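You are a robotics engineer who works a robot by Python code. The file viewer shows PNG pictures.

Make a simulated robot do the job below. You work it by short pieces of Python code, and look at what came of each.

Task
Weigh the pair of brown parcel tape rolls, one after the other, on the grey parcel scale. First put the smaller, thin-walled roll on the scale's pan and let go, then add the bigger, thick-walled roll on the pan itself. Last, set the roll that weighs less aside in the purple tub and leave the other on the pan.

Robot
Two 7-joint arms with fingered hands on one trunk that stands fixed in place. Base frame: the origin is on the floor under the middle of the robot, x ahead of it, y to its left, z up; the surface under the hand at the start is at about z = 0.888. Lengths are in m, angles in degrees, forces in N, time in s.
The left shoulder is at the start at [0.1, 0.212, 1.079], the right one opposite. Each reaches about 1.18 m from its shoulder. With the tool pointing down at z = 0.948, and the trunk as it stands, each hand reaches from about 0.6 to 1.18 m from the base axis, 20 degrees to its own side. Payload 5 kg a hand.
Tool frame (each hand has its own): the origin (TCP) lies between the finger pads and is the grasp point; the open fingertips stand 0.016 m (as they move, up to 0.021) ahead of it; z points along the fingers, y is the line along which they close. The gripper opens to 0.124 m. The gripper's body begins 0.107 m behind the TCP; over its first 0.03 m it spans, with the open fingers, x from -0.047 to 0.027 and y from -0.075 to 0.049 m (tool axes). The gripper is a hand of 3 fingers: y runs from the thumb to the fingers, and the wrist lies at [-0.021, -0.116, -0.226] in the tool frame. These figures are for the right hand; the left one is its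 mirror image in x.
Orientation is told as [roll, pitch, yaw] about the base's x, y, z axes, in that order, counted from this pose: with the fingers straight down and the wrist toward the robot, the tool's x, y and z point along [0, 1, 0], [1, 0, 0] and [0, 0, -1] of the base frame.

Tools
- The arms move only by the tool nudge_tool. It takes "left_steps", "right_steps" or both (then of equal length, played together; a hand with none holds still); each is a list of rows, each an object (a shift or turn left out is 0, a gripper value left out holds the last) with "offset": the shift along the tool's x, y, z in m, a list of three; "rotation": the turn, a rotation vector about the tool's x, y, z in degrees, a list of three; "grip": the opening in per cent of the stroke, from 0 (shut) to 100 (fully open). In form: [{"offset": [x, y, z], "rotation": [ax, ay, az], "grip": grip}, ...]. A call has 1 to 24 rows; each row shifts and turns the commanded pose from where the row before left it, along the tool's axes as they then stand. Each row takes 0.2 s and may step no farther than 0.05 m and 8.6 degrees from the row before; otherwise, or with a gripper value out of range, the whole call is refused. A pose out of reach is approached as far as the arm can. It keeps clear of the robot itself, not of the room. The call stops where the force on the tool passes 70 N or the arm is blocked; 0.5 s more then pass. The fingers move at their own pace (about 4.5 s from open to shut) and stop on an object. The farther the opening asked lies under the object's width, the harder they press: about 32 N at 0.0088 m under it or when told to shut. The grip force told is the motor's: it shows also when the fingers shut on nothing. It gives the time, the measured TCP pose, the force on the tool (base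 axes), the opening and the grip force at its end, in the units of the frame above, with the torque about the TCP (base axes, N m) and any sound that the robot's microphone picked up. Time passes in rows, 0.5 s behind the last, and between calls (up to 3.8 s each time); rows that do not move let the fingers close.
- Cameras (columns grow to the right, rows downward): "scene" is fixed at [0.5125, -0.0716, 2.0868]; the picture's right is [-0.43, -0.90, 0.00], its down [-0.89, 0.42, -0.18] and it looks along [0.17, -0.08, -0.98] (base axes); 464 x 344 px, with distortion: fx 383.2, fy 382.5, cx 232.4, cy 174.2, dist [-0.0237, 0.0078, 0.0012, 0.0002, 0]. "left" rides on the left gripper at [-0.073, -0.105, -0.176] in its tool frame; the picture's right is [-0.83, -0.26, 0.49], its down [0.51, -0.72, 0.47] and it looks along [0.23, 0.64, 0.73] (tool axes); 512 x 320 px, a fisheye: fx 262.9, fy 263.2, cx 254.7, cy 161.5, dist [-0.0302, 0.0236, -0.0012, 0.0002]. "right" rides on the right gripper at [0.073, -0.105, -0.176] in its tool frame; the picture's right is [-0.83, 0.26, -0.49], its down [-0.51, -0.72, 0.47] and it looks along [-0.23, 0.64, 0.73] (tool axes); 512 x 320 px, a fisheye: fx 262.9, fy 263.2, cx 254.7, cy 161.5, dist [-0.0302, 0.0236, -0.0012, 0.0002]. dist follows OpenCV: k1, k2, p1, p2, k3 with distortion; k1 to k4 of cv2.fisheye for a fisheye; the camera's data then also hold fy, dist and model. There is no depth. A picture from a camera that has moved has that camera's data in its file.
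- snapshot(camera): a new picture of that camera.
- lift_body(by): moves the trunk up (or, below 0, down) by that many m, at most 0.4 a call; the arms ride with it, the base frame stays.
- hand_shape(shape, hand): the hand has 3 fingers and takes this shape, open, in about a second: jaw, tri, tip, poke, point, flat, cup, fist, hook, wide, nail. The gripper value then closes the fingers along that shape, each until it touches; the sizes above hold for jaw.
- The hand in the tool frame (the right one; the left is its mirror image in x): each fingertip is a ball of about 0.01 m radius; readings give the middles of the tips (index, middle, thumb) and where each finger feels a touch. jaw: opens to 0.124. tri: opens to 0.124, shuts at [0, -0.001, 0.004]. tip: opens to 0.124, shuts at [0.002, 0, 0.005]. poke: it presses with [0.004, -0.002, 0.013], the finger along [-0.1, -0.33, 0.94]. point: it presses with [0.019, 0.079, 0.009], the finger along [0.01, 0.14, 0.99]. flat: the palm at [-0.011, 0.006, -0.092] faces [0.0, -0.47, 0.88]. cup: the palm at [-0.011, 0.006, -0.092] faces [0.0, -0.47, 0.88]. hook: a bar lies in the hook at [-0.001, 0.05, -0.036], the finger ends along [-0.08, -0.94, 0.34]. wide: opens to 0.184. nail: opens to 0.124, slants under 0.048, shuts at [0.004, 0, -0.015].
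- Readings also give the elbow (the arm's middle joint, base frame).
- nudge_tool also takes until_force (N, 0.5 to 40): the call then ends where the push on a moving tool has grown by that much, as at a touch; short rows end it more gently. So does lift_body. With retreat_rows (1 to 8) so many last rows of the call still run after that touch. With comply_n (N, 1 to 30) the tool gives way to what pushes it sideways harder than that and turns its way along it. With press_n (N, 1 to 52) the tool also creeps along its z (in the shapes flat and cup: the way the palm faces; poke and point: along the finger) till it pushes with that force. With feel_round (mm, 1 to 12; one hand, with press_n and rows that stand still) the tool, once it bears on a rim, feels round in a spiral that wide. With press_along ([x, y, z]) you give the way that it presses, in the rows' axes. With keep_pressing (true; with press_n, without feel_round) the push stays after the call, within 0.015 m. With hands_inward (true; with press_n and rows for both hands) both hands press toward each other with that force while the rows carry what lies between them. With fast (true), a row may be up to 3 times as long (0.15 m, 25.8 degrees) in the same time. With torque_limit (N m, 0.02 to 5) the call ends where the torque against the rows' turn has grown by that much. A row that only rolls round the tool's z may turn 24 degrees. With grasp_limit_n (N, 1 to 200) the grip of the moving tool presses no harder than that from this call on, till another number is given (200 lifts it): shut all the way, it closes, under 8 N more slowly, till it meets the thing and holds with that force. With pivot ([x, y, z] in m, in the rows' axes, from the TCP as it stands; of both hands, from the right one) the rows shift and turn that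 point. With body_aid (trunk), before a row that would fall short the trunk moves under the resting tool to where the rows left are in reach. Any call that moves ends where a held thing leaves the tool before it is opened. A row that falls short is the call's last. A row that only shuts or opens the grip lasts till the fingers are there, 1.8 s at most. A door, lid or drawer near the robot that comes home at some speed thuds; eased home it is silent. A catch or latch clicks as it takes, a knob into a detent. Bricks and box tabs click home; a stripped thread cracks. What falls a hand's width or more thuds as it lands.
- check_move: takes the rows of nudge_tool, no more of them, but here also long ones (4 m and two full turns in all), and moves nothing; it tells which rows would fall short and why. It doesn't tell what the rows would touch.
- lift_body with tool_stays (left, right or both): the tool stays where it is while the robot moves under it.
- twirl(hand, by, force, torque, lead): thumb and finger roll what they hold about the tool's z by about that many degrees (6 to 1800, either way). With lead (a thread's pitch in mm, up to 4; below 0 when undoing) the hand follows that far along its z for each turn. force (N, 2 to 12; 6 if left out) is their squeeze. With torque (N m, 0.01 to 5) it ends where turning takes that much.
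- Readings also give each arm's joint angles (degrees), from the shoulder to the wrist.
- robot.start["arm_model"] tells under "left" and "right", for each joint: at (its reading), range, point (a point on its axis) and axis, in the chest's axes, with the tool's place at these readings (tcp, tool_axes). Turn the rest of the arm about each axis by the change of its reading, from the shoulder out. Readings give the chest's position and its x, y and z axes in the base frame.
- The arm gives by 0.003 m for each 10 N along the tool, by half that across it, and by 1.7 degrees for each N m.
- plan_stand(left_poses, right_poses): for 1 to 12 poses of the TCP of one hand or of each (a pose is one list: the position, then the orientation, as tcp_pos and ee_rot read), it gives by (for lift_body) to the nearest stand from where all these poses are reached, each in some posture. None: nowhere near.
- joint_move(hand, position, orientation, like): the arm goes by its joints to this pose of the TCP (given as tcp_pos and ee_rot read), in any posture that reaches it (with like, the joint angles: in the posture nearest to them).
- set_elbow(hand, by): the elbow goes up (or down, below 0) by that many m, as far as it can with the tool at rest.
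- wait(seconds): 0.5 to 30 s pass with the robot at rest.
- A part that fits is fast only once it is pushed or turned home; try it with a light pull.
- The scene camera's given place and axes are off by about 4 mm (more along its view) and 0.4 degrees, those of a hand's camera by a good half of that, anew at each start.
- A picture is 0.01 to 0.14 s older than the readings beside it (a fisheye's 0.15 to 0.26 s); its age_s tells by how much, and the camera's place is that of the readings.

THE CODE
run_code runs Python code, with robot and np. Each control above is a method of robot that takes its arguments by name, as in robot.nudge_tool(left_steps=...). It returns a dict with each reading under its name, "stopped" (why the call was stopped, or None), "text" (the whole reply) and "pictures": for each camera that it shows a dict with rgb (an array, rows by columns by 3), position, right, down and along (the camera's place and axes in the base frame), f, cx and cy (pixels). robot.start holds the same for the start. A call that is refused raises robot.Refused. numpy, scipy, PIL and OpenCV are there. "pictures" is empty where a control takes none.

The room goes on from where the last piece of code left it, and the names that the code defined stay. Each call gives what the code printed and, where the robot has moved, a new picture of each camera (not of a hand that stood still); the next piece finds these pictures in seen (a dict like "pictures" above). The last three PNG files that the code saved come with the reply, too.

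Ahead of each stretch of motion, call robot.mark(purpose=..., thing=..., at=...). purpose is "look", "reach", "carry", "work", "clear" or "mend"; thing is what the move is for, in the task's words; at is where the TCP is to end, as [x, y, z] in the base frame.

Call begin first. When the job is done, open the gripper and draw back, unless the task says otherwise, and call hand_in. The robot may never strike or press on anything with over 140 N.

Request:
begin()

```text
The code runs in /workdir/runs/start0.
time: 0.0
left_tcp_pos: [0.7796, 0.1008, 1.2482]
left_ee_rot: [0.0, 0.0, 0.0]
left_wrist_force: [0.3, 0.6, -0.4]
left_torque: [0.0, -0.02, 0.01]
left_opening: 0.1235
left_gripper_force: 0.0
left_shape: jaw
left_fingertips: [[-0.0088, 0.0706, 0.0033], [0.0155, 0.0713, 0.0043], [-0.0003, -0.0722, 0.0019]]
left_joint angles: [141.1, 31.6, -60.0, 91.7, -109.3, 107.3, -127.9]
left_elbow: [0.5058, 0.4352, 1.2038]
right_tcp_pos: [0.5787, -0.3906, 1.2849]
right_ee_rot: [-0.1, 0.0, 0.0]
right_wrist_force: [-0.3, 0.2, 0.0]
right_torque: [0.02, 0.0, 0.01]
right_opening: 0.1237
right_gripper_force: 0.1
right_shape: jaw
right_fingertips: [[0.0087, 0.0713, 0.0038], [-0.0159, 0.0721, 0.0052], [-0.0005, -0.0718, 0.0018]]
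right_joint angles: [42.0, 120.7, 30.6, 108.4, 113.4, -77.8, 32.0]
right_elbow: [0.1037, -0.615, 1.3419]
trunk travel left (down, up): [-0.268, 0.296]
chest position: [0.0845, -0.0005, 1.0921]
chest axes: [[0.8038, -0.0002, -0.5948], [0.0002, 1.0, 0.0], [0.5948, -0.0001, 0.8038]]
at 0 s; pictures: scene, right, left
```

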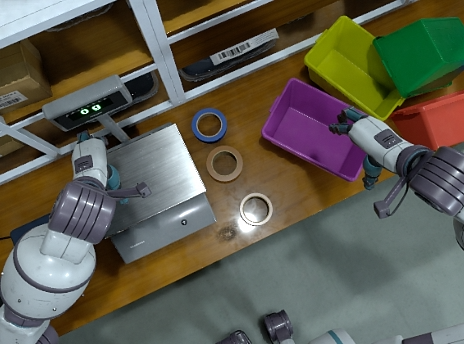

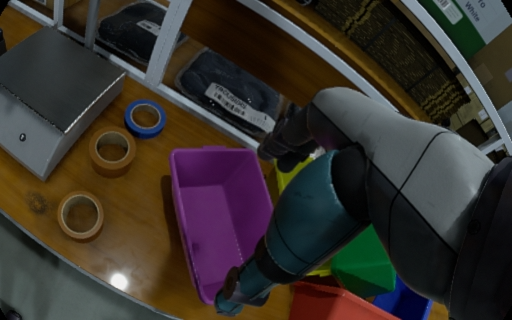

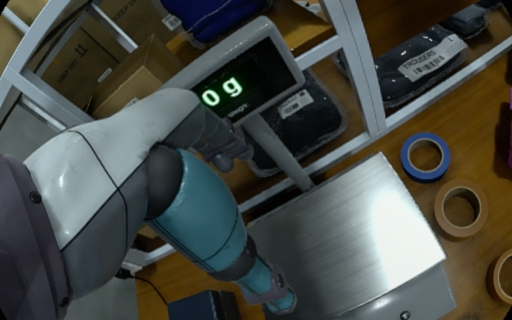

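```python
import cv2, json
from PIL import Image
print(robot.start.keys())
P0 = robot.start['pictures']
for k,v in P0.items():
    print(k, {a:(b if a!='rgb' else b.shape) for a,b in v.items()})
print(robot.start['arm_model'])
def save(pic,name,scale=3,box=None):
    im=pic['rgb'] if isinstance(pic,dict) else pic
    if box: im=im[box[1]:box[3],box[0]:box[2]]
    im=cv2.resize(im,None,fx=scale,fy=scale,interpolation=cv2.INTER_CUBIC)
    Image.fromarray(im).save(name)
for k in P0: save(P0[k],k+'0.png')
```

```text
dict_keys(['stopped', 'text', 'time', 'left_tcp_pos', 'left_ee_rot', 'left_wrist_force', 'left_torque', 'left_opening', 'left_gripper_force', 'left_shape', 'left_fingertips', 'left_joint angles', 'left_elbow', 'right_tcp_pos', 'right_ee_rot', 'right_wrist_force', 'right_torque', 'right_opening', 'right_gripper_force', 'right_shape', 'right_fingertips', 'right_joint angles', 'right_elbow', 'trunk travel left (down, up)', 'chest position', 'chest axes', 'pictures', 'arm_model'])
scene {'position': array([ 0.5125, -0.0716,  2.0868]), 'right': array([-0.4303, -0.9027,  0.    ]), 'down': array([-0.8873,  0.423 , -0.184 ]), 'along': array([ 0.1661, -0.0792, -0.9829]), 'f': 383.2, 'cx': 232.4, 'cy': 174.2, 'fy': 382.5, 'dist': array([-0.0237,  0.0078,  0.0012,  0.0002,  0.    ]), 'model': 'radial', 'age_s': 0.033, 'rgb': (344, 464, 3)}
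right {'position': array([ 0.4739, -0.3167,  1.4605]), 'right': array([ 0.2625, -0.8298,  0.4926]), 'down': array([-0.7215, -0.5078, -0.4707]), 'along': array([ 0.6408, -0.2318, -0.7319]), 'f': 262.9, 'cx': 254.7, 'cy': 161.5, 'fy': 263.2, 'dist': array([-0.0302,  0.0236, -0.0012,  0.0002]), 'model': 'fisheye', 'age_s': 0.253, 'rgb': (320, 512, 3)}
left {'position': array([0.6749, 0.0267, 1.4232]), 'right': array([-0.2621, -0.8306, -0.4914]), 'down': array([-0.7222,  0.5066, -0.4711]), 'along': array([ 0.6401,  0.2314, -0.7325]), 'f': 262.9, 'cx': 254.7, 'cy': 161.5, 'fy': 263.2, 'dist': array([-0.0302,  0.0236, -0.0012,  0.0002]), 'model': 'fisheye', 'age_s': 0.244, 'rgb': (320, 512, 3)}
{'left': {'at': [141.11, 31.61, -60.05, 91.7, -109.31, 107.34, -127.91], 'range': [[-66.0, 170.0], [-23.0, 147.0], [-147.0, 147.0], [2.0, 144.0], [-164.0, 164.0], [-115.0, 115.0], [-172.0, 172.0]], 'point': [[0.02, 0.1279, 0.0], [0.02, 0.2117, 0.0], [0.0967, 0.2869, 0.0951], [0.2721, 0.436, 0.3411], [0.2743, 0.3476, 0.457], [0.2385, 0.1214, 0.6513], [0.2912, 0.1214, 0.6356]], 'axis': [[0.0, -1.0, 0.0], [-0.7783, 0.0, 0.6278], [-0.5347, -0.5241, -0.6629], [0.8387, -0.4252, -0.3403], [0.1193, 0.7531, -0.6469], [0.2241, 0.6143, 0.7565], [-0.9588, 0.0001, 0.284]], 'slides': [False, False, False, False, False, False, False], 'tcp': [0.4657, 0.1, 0.5389], 'tool_axes': [[0.0001, 1.0, 0.0001], [0.8038, -0.0002, 0.5948], [0.5948, 0.0, -0.8038]]}, 'right': {'at': [41.97, 120.69, 30.58, 108.4, 113.38, -77.81, 31.99], 'range': [[-66.0, 170.0], [-23.0, 147.0], [-147.0, 147.0], [2.0, 144.0], [-164.0, 164.0], [-115.0, 115.0], [-172.0, 172.0]], 'point': [[0.02, -0.128, 0.0], [0.02, -0.2117, 0.0], [-0.029, -0.3352, 0.0544], [-0.1308, -0.6138, 0.2139], [-0.0767, -0.567, 0.3409], [0.0547, -0.4115, 0.5617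], [0.1075, -0.4115, 0.5461]], 'axis': [[0.0, -1.0, 0.0], [-0.7435, 0.0, -0.6687], [-0.3413, -0.86, 0.3794], [-0.8733, 0.4394, 0.2103], [0.4375, 0.5178, 0.7352], [0.1501, -0.8481, 0.5081], [0.959, -0.0001, -0.2834]], 'slides': [False, False, False, False, False, False, False], 'tcp': [0.282, -0.3902, 0.4494], 'tool_axes': [[0.0001, 1.0, 0.0], [0.8034, 0.0, 0.5954], [0.5954, -0.0001, -0.8034]]}}
at 0 s; pictures: scene0.png, right0.png, left0.png
```

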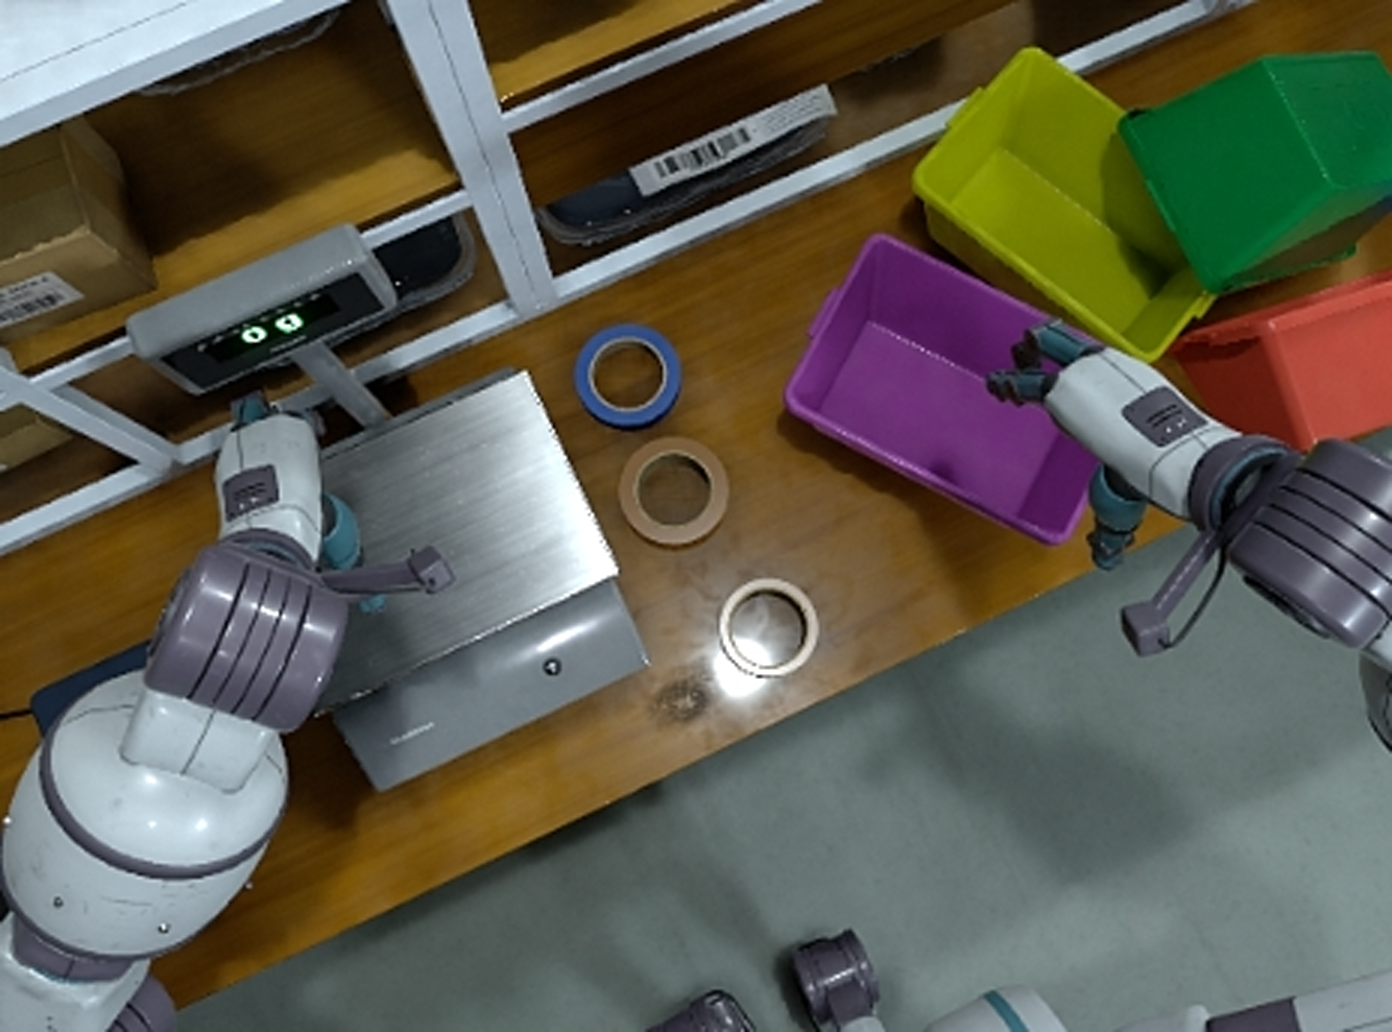

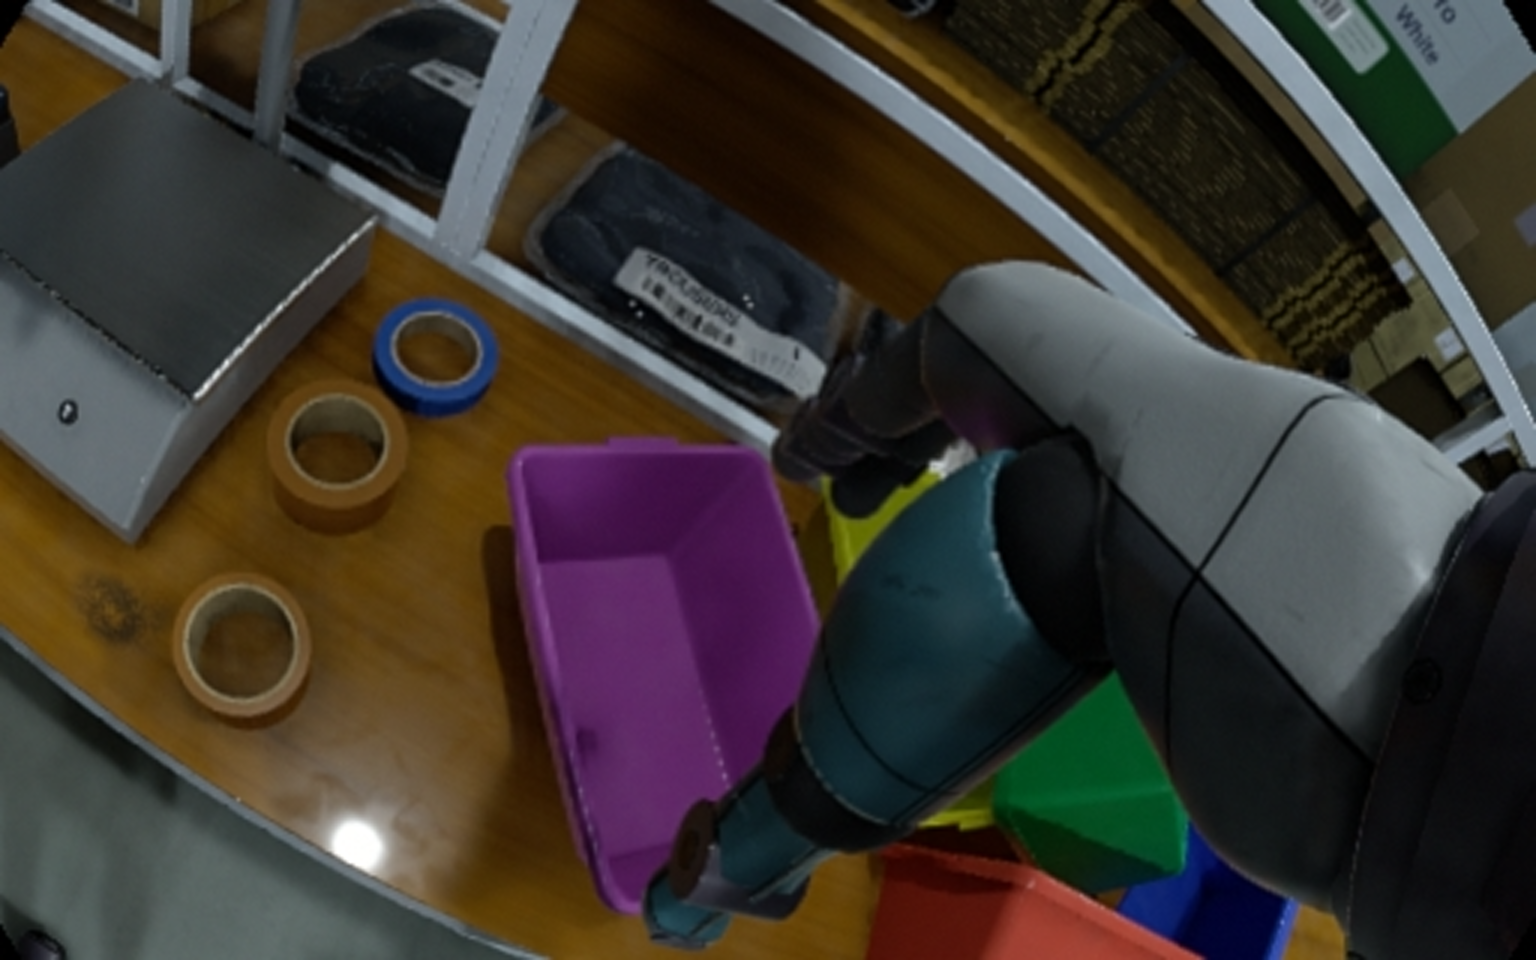

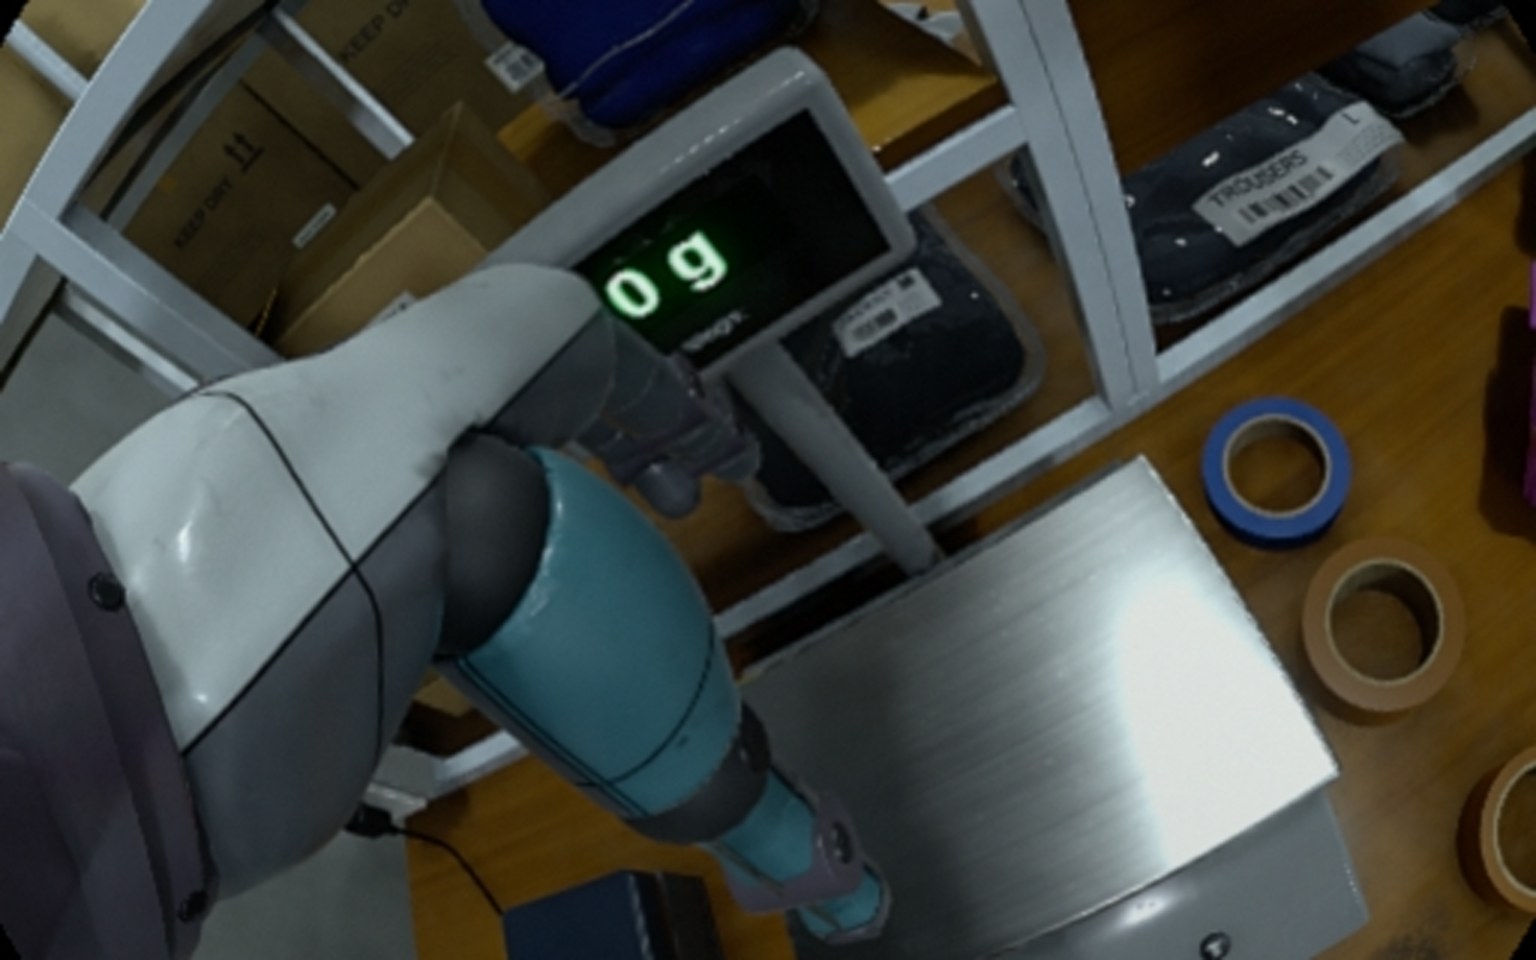

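```python
from scipy.spatial.transform import Rotation as Rot
from scipy.optimize import least_squares
def KD(p): return np.array([[p['f'],0,p['cx']],[0,p['fy'],p['cy']],[0,0,1.]]), np.array(p['dist'],float)
def Rc(p): return np.stack([p['right'],p['down'],p['along']],1)
def ray(p,uv):
    K,D=KD(p); pt=np.array(uv,float).reshape(1,1,2)
    n=(cv2.fisheye.undistortPoints(pt,K,D) if p['model']=='fisheye' else cv2.undistortPoints(pt,K,D)).ravel()
    d=Rc(p)@np.array([n[0],n[1],1]); return d/np.linalg.norm(d)
def proj(p,X):
    K,D=KD(p); X=np.atleast_2d(X).astype(float); Xc=(X-p['position'])@Rc(p)
    if p['model']=='fisheye':
        r=np.hypot(Xc[:,0],Xc[:,1]); th=np.arctan2(r,Xc[:,2])
        td=th*(1+D[0]*th**2+D[1]*th**4+D[2]*th**6+D[3]*th**8)
        s=td/np.maximum(r,1e-9)
        return np.stack([p['f']*Xc[:,0]*s+p['cx'],p['fy']*Xc[:,1]*s+p['cy']],1)
    return cv2.projectPoints(Xc,np.zeros(3),np.zeros(3),K,D)[0].reshape(-1,2)
def onz(p,uv,z):
    d=ray(p,uv); return p['position']+d*(z-p['position'][2])/d[2]
def tri(obs):
    A=np.zeros((3,3));b=np.zeros(3)
    for p,uv in obs:
        d=ray(p,uv);M=np.eye(3)-np.outer(d,d);A+=M;b+=M@p['position']
    X=np.linalg.solve(A,b)
    return X.round(4),[np.round(proj(p,X)[0]-uv,1) for p,uv in obs]
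def s3(u,v,s=3,o=(0,0)): return np.array([(u+.5)/s-.5+o[0],(v+.5)/s-.5+o[1]])
S,Rr,L=P0['scene'],P0['right'],P0['left']
print('pan far right',tri([(S,s3(526,371)),(Rr,s3(375,216)),(L,s3(1143,457))]))
print('pan near right',tri([(S,s3(617,574)),(Rr,s3(194,399)),(L,s3(1337,773))]))
print('blue',tri([(S,s3(627,374)),(Rr,s3(436,349)),(L,s3(1277,465))]))
print('thick',tri([(S,s3(673,489)),(Rr,s3(337,440)),(L,s3(1384,621))]))
print('thin',tri([(S,s3(769,626)),(Rr,s3(241,644))]))
print('button',tri([(S,s3(551,666)),(Rr,s3(67,411)),(L,s3(1215,946))]))
print('scale base near right',tri([(S,s3(648,664)),(Rr,s3(131,540)),(L,s3(1368,918))]))
print('tub far left',tri([(S,s3(785,398)),(Rr,s3(512,452))]))
print('tub far right',tri([(S,s3(876,234)),(Rr,s3(760,449))]))
print('tub floor far right',tri([(S,s3(871,321)),(Rr,s3(665,555))]))
print('knot',tri([(S,s3(682,700)),(Rr,s3(113,609))]))
print('disp TR',tri([(S,s3(357,276)),(L,s3(808,108))]))
print('disp BR',tri([(S,s3(383,309)),(L,s3(889,249))]))
save(S,'a.png',8,(170,90,300,240)); save(Rr,'b.png',6,(40,80,190,260)); save(L,'c.png',6,(380,120,512,320))
```

```text
pan far right (array([ 0.9077, -0.071 ,  0.9982]), [array([-0.1,  0.4]), array([ 0.4, -0.1]), array([-0.1, -0.1])])
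pan near right (array([ 0.6869, -0.0691,  0.9906]), [array([ 0.3, -0.2]), array([ 0.2, -0.3]), array([-0.3,  0.8])])
blue (array([ 0.8883, -0.1678,  0.916 ]), [array([0.3, 0.2]), array([ 0.3, -0.3]), array([-0.3,  0.2])])
thick (array([ 0.7499, -0.1567,  0.9378]), [array([0.2, 0.1]), array([ 0.2, -0.2]), array([-0.1,  0.2])])
thin (array([ 0.5818, -0.1835,  0.9323]), [array([0. , 0.2]), array([ 0.2, -0.2])])
button (array([0.6369, 0.0272, 0.9536]), [array([0.6, 0. ]), array([ 0.6, -0.5]), array([-0.9,  1.1])])
scale base near right (array([ 0.6008, -0.0616,  0.9122]), [array([ 1.3, -0.3]), array([-0.3, -0.7]), array([-1.5,  0.8])])
tub far left (array([ 0.7664, -0.2842,  1.0243]), [array([-0.2,  0.4]), array([ 0.7, -0.1])])
tub far right (array([ 0.8771, -0.4386,  1.0329]), [array([-0.,  0.]), array([ 0.1, -0. ])])
tub floor far right (array([ 0.8323, -0.4301,  0.9089]), [array([-0.2,  0.2]), array([0.3, 0. ])])
knot (array([ 0.5546, -0.0733,  0.8887]), [array([0. , 0.1]), array([ 0.1, -0.1])])
disp TR (array([0.9189, 0.0085, 1.2981]), [array([ 0.9, -0.2]), array([-1.8,  0.5])])
disp BR (array([0.9229, 0.0089, 1.223 ]), [array([ 0.5, -0.1]), array([-1. ,  0.2])])
at 0 s; pictures: a.png, b.png, c.png
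```

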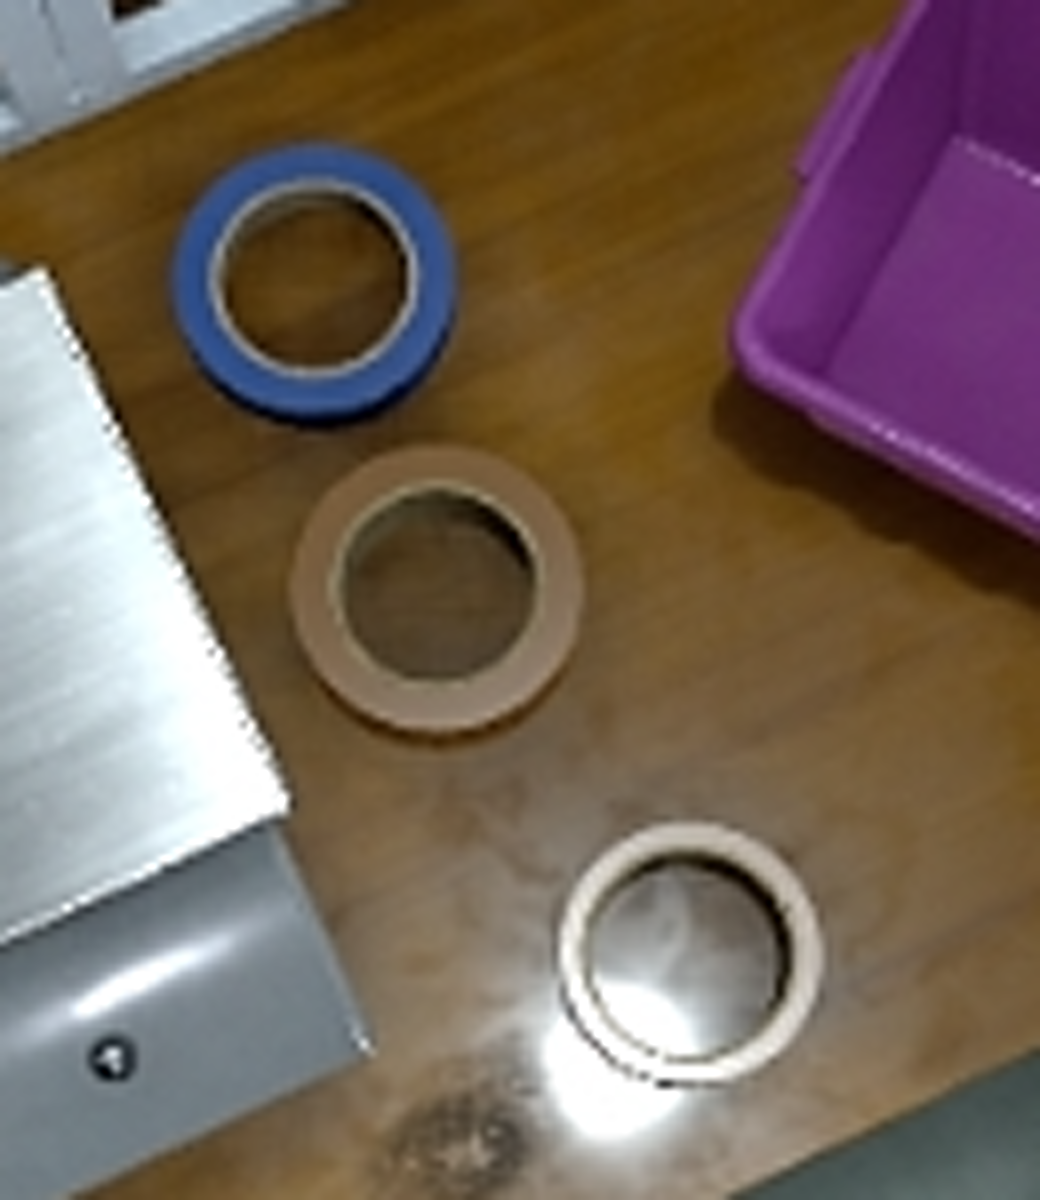

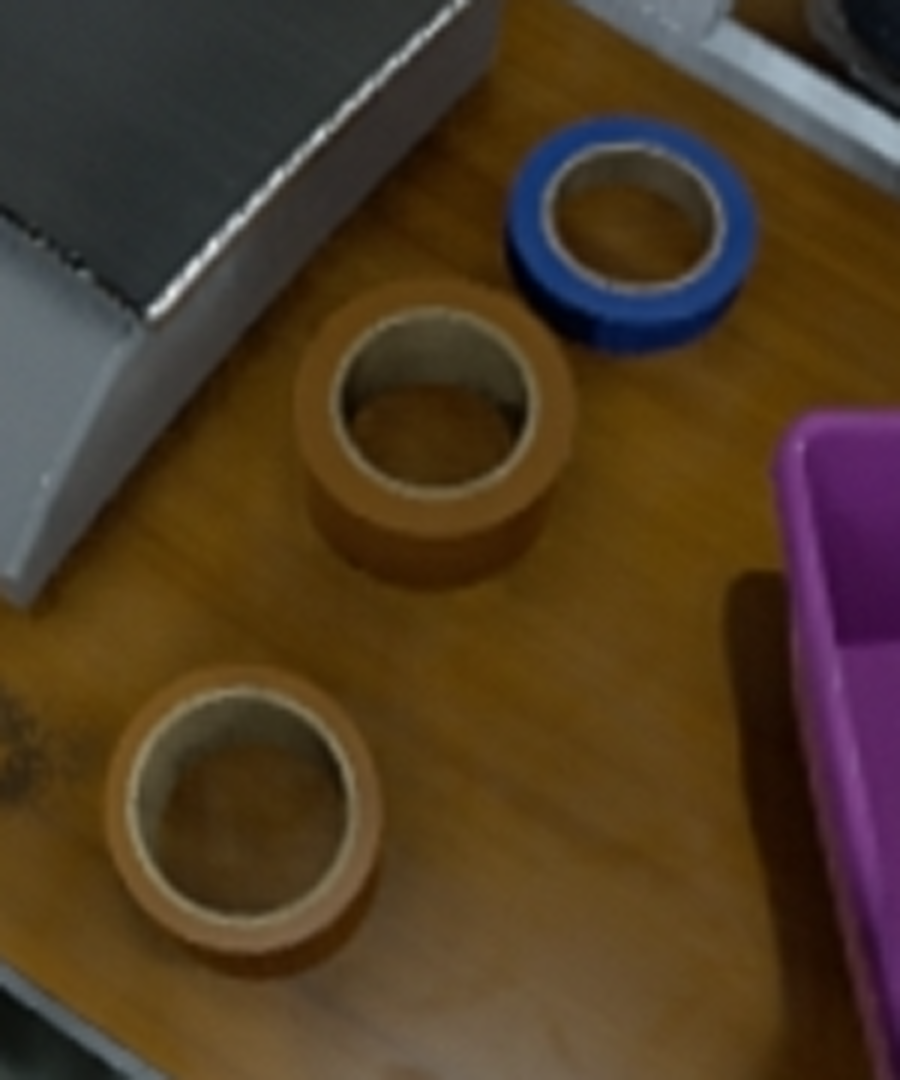

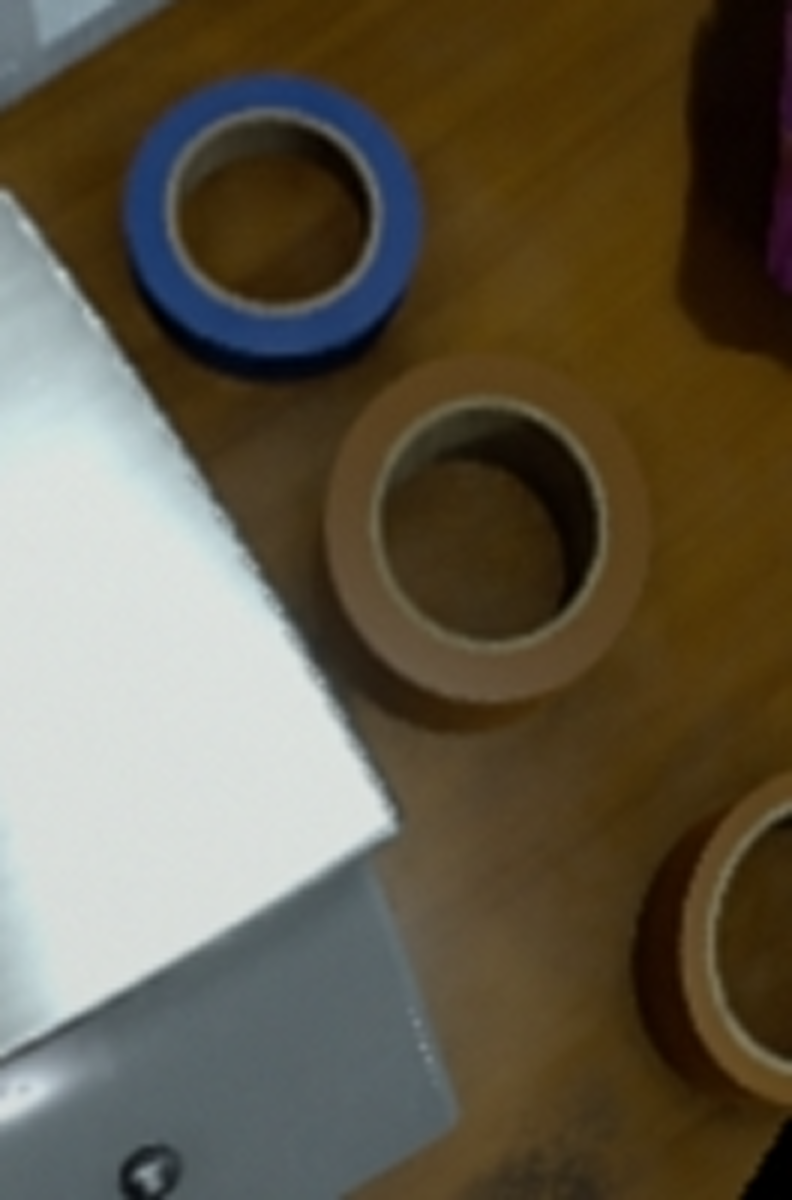

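```python
def circ(pts):
    pts=np.array(pts)[:,:2]
    A=np.c_[2*pts,np.ones(len(pts))];b=(pts**2).sum(1);x=np.linalg.lstsq(A,b,rcond=None)[0]
    r=np.sqrt(x[2]+x[0]**2+x[1]**2);return x[:2].round(4),round(2*r,4),(np.linalg.norm(pts-x[:2],axis=1)-r).round(4)
z=0.936
fa=lambda l,z=z:[onz(S,s3(u,v,8,(170,90)),z) for u,v in l]
fb=lambda l,z=z:[onz(Rr,s3(u,v,6,(40,80)),z) for u,v in l]
fc=lambda l,z=z:[onz(L,s3(u,v,6,(380,120)),z) for u,v in l]
print('thick',circ(fa([(290,590),(585,588),(438,444),(437,733)])),circ(fb([(294,410),(577,410),(436,279),(436,538)])),circ(fc([(326,530),(651,528),(485,354),(495,701)])))
print('thick in',circ(fa([(343,586),(538,586),(440,490),(440,680)])),circ(fb([(342,403),(529,403),(436,318),(436,487)])))
print('thin',circ(fa([(558,952),(823,952),(690,822),(690,1084)])),circ(fb([(106,810),(381,810),(243,664),(246,953)])))
print('blue',circ(fa([(172,282),(458,280),(315,143),(315,417)],0.914)),circ(fc([(124,215),(423,215),(273,72),(280,358)],0.914)))
print('pan',[onz(S,s3(*q),0.995).round(3) for q in [(526,371),(617,574),(315,714),(325,452)]], onz(Rr,s3(140,78),0.995), onz(L,s3(738,680),0.995))
print('tub rim',[onz(S,s3(*q),1.028).round(3) for q in [(783,400),(876,232),(1060,547),(1090,490),(1040,318)]])
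print('tub rim R',[onz(Rr,s3(*q),1.028).round(3) for q in [(510,450),(762,447),(610,910),(820,630)]])
print('tub floor',[onz(S,s3(*q),0.893).round(3) for q in [(871,321),(1050,420),(1005,505),(823,408)]])
print('tub floor R',[onz(Rr,s3(*q),0.893).round(3) for q in [(665,555),(542,562),(727,785),(605,855)]])
print('table edge',[onz(S,s3(*q),0.888).round(3) for q in [(200,995),(700,755),(1090,570)]])
print('shelf base',[onz(S,s3(*q),0.9).round(3) for q in [(555,305),(940,130)]])
print('pole', tri([(S,s3(375,420)),(L,s3(925,570)),(Rr,s3(266,142))]))
print('disp corner', tri([(S,s3(352,226)),(L,s3(795,47))]), tri([(S,s3(398,305)),(L,s3(915,255))]))
print('disp left', onz(S,s3(135,355),1.31),onz(S,s3(195,398),1.21))
```

```text
thick (array([ 0.7495, -0.1569]), np.float64(0.1135), array([-0.0001, -0.0001,  0.0001,  0.0001])) (array([ 0.7498, -0.1571]), np.float64(0.1125), array([-0.0001, -0.0001,  0.0001,  0.0001])) (array([ 0.75  , -0.1588]), np.float64(0.1115), array([ 0.0002,  0.0002, -0.0002, -0.0002]))
thick in (array([ 0.75  , -0.1584]), np.float64(0.0749), array([ 0.,  0., -0., -0.])) (array([ 0.7506, -0.1564]), np.float64(0.0739), array([ 0.0001,  0.0001, -0.0001, -0.0001]))
thin (array([ 0.5816, -0.1827]), np.float64(0.0991), array([ 0.0002,  0.0002, -0.0002, -0.0002])) (array([ 0.5816, -0.1835]), np.float64(0.0984), array([-0.0003, -0.0003,  0.0003,  0.0003]))
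blue (array([ 0.8893, -0.1682]), np.float64(0.1143), array([-0.0001, -0.0001,  0.0001,  0.0001])) (array([ 0.8901, -0.17  ]), np.float64(0.1142), array([-0.0003, -0.0003,  0.0003,  0.0003]))
pan [array([ 0.91 , -0.072,  0.995]), array([ 0.686, -0.068,  0.995]), array([0.688, 0.244, 0.995]), array([0.919, 0.14 , 0.995])] [0.90710626 0.24074636 0.995     ] [0.91484952 0.22605846 0.995     ]
tub rim [array([ 0.765, -0.282,  1.028]), array([ 0.881, -0.441,  1.028]), array([ 0.526, -0.453,  1.028]), array([ 0.562, -0.505,  1.028]), array([ 0.733, -0.545,  1.028])]
tub rim R [array([ 0.763, -0.282,  1.028]), array([ 0.885, -0.441,  1.028]), array([ 0.528, -0.453,  1.028]), array([ 0.764, -0.529,  1.028])]
tub floor [array([ 0.837, -0.436,  0.893]), array([ 0.654, -0.559,  0.893]), array([ 0.592, -0.47 ,  0.893]), array([ 0.771, -0.344,  0.893])]
tub floor R [array([ 0.842, -0.432,  0.893]), array([ 0.776, -0.341,  0.893]), array([ 0.677, -0.553,  0.893]), array([ 0.583, -0.478,  0.893])]
table edge [array([0.498, 0.483, 0.888]), array([ 0.497, -0.066,  0.888]), array([ 0.492, -0.52 ,  0.888])]
shelf base [array([ 1.   , -0.131,  0.9  ]), array([ 1.004, -0.608,  0.9  ])]
pole (array([0.9341, 0.085 , 0.9762]), [array([0.4, 0.2]), array([-0.7, -1.2]), array([-0.5,  0.4])])
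disp corner (array([ 0.9528, -0.0031,  1.3058]), [array([ 0.7, -0.1]), array([-1.2,  0.3])]) (array([ 9.2820e-01, -9.0000e-04,  1.2083e+00]), [array([ 0.1, -0. ]), array([-0.1,  0. ])])
disp left [0.92685082 0.17486656 1.31      ] [0.92533335 0.17552209 1.21      ]
at 0 s; pictures: none, as the robot has not moved
```

```python
R0=np.array([[0,1,0],[1,0,0],[0,0,-1.]]).T
def Rof(rpy): return Rot.from_euler('xyz',rpy,degrees=True).as_matrix()@R0
def row(p0,Ra,p1,Rb,grip=None):
    r={'offset':[float(x) for x in Ra.T@(np.array(p1)-np.array(p0))],'rotation':[float(x) for x in Rot.from_matrix(Ra.T@Rb).as_rotvec(degrees=True)]}
    if grip is not None: r['grip']=float(grip)
    return r
def longrows(p,rpy,wps):
    out=[];p=np.array(p);Ra=Rof(rpy)
    for q,r in wps:
        Rb=Rof(r);out.append(row(p,Ra,q,Rb));p=np.array(q);Ra=Rb
    return out
st=robot.start
for yaw in (0,20,36):
    w=[((0.5816,-0.183,1.0),(0,0,yaw)),((0.5816,-0.183,0.912),(0,0,yaw)),((0.5816,-0.183,1.07),(0,0,yaw)),((0.78,0.14,1.07),(0,0,30)),((0.78,0.14,1.02),(0,0,30)),((0.78,0.14,1.1),(0,0,30)),((0.75,-0.157,1.1),(0,0,25)),((0.75,-0.157,0.915),(0,0,25)),((0.75,-0.157,1.1),(0,0,25)),((0.78,0.0,1.02),(0,0,25)),((0.705,-0.447,1.1),(0,0,36)),((0.705,-0.447,0.92),(0,0,36))]
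    r=robot.check_move(right_steps=longrows(st['right_tcp_pos'],st['right_ee_rot'],w))
    print(yaw,r['text'])
r=robot.check_move(left_steps=longrows(st['left_tcp_pos'],st['left_ee_rot'],[((0.72,0.42,1.28),(0,0,-35))]));print(r['text'])
def draw(p,pts,name,scale=4,box=None):
    im=p['rgb']; o=(0,0)
    if box: im=im[box[1]:box[3],box[0]:box[2]]; o=box[:2]
    im=cv2.resize(im,None,fx=scale,fy=scale,interpolation=cv2.INTER_CUBIC).copy()
    for u,v in proj(p,pts):
        cv2.circle(im,(int(round((u-o[0]+.5)*scale-.5)),int(round((v-o[1]+.5)*scale-.5))),2,(255,0,0),-1)
    Image.fromarray(im).save(name)
Rt=Rof(st['right_ee_rot']);pt=np.array(st['right_tcp_pos'])
pts=[pt+Rt@(np.array(t)+[0,0,-d]) for t in st['right_fingertips'] for d in (0,.01,.02,.03,.04)]
draw(S,pts,'a.png',8,(320,95,440,215));draw(Rr,pts,'b.png',5,(190,80,400,320))
```

```text
0 right hand would fall short: row 4, 5, 6, 7 (row 4: joint 2 at its end (1 is at the shoulder); short by 0.122 m and 10.0 degrees; another posture of the arm reaches the last pose; with body_aid the robot looks for a place from which the rows are in reach)
right fingertips at the last pose, as now bent (base frame): [[0.757, -0.397, 0.916], [0.772, -0.417, 0.915], [0.647, -0.488, 0.918]]
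20 right hand would fall short: row 4, 5, 6, 7 (row 4: joint 2 at its end (1 is at the shoulder); short by 0.113 m and 3.0 degrees; another posture of the arm reaches the last pose; with body_aid the robot looks for a place from which the rows are in reach)
right fingertips at the last pose, as now bent (base frame): [[0.757, -0.397, 0.916], [0.772, -0.417, 0.915], [0.647, -0.488, 0.918]]
36 right hand would fall short: row 4, 5, 6, 7 (row 4: joint 2 at its end (1 is at the shoulder); short by 0.108 m and 2.0 degrees; another posture of the arm reaches the last pose; with body_aid the robot looks for a place from which the rows are in reach)
right fingertips at the last pose, as now bent (base frame): [[0.757, -0.397, 0.916], [0.773, -0.417, 0.915], [0.647, -0.488, 0.918]]
left hand would fall short: row 1 (row 1: joint 7 at its end (1 is at the shoulder); short by 0.066 m and 7.0 degrees; another posture of the arm reaches the last pose; with body_aid the robot looks for a place from which the rows are in reach)
left fingertips at the last pose, as now bent (base frame): [[0.773, 0.371, 1.275], [0.787, 0.392, 1.274], [0.661, 0.461, 1.277]]
at 0 s; pictures: scene, a.png, b.png
```

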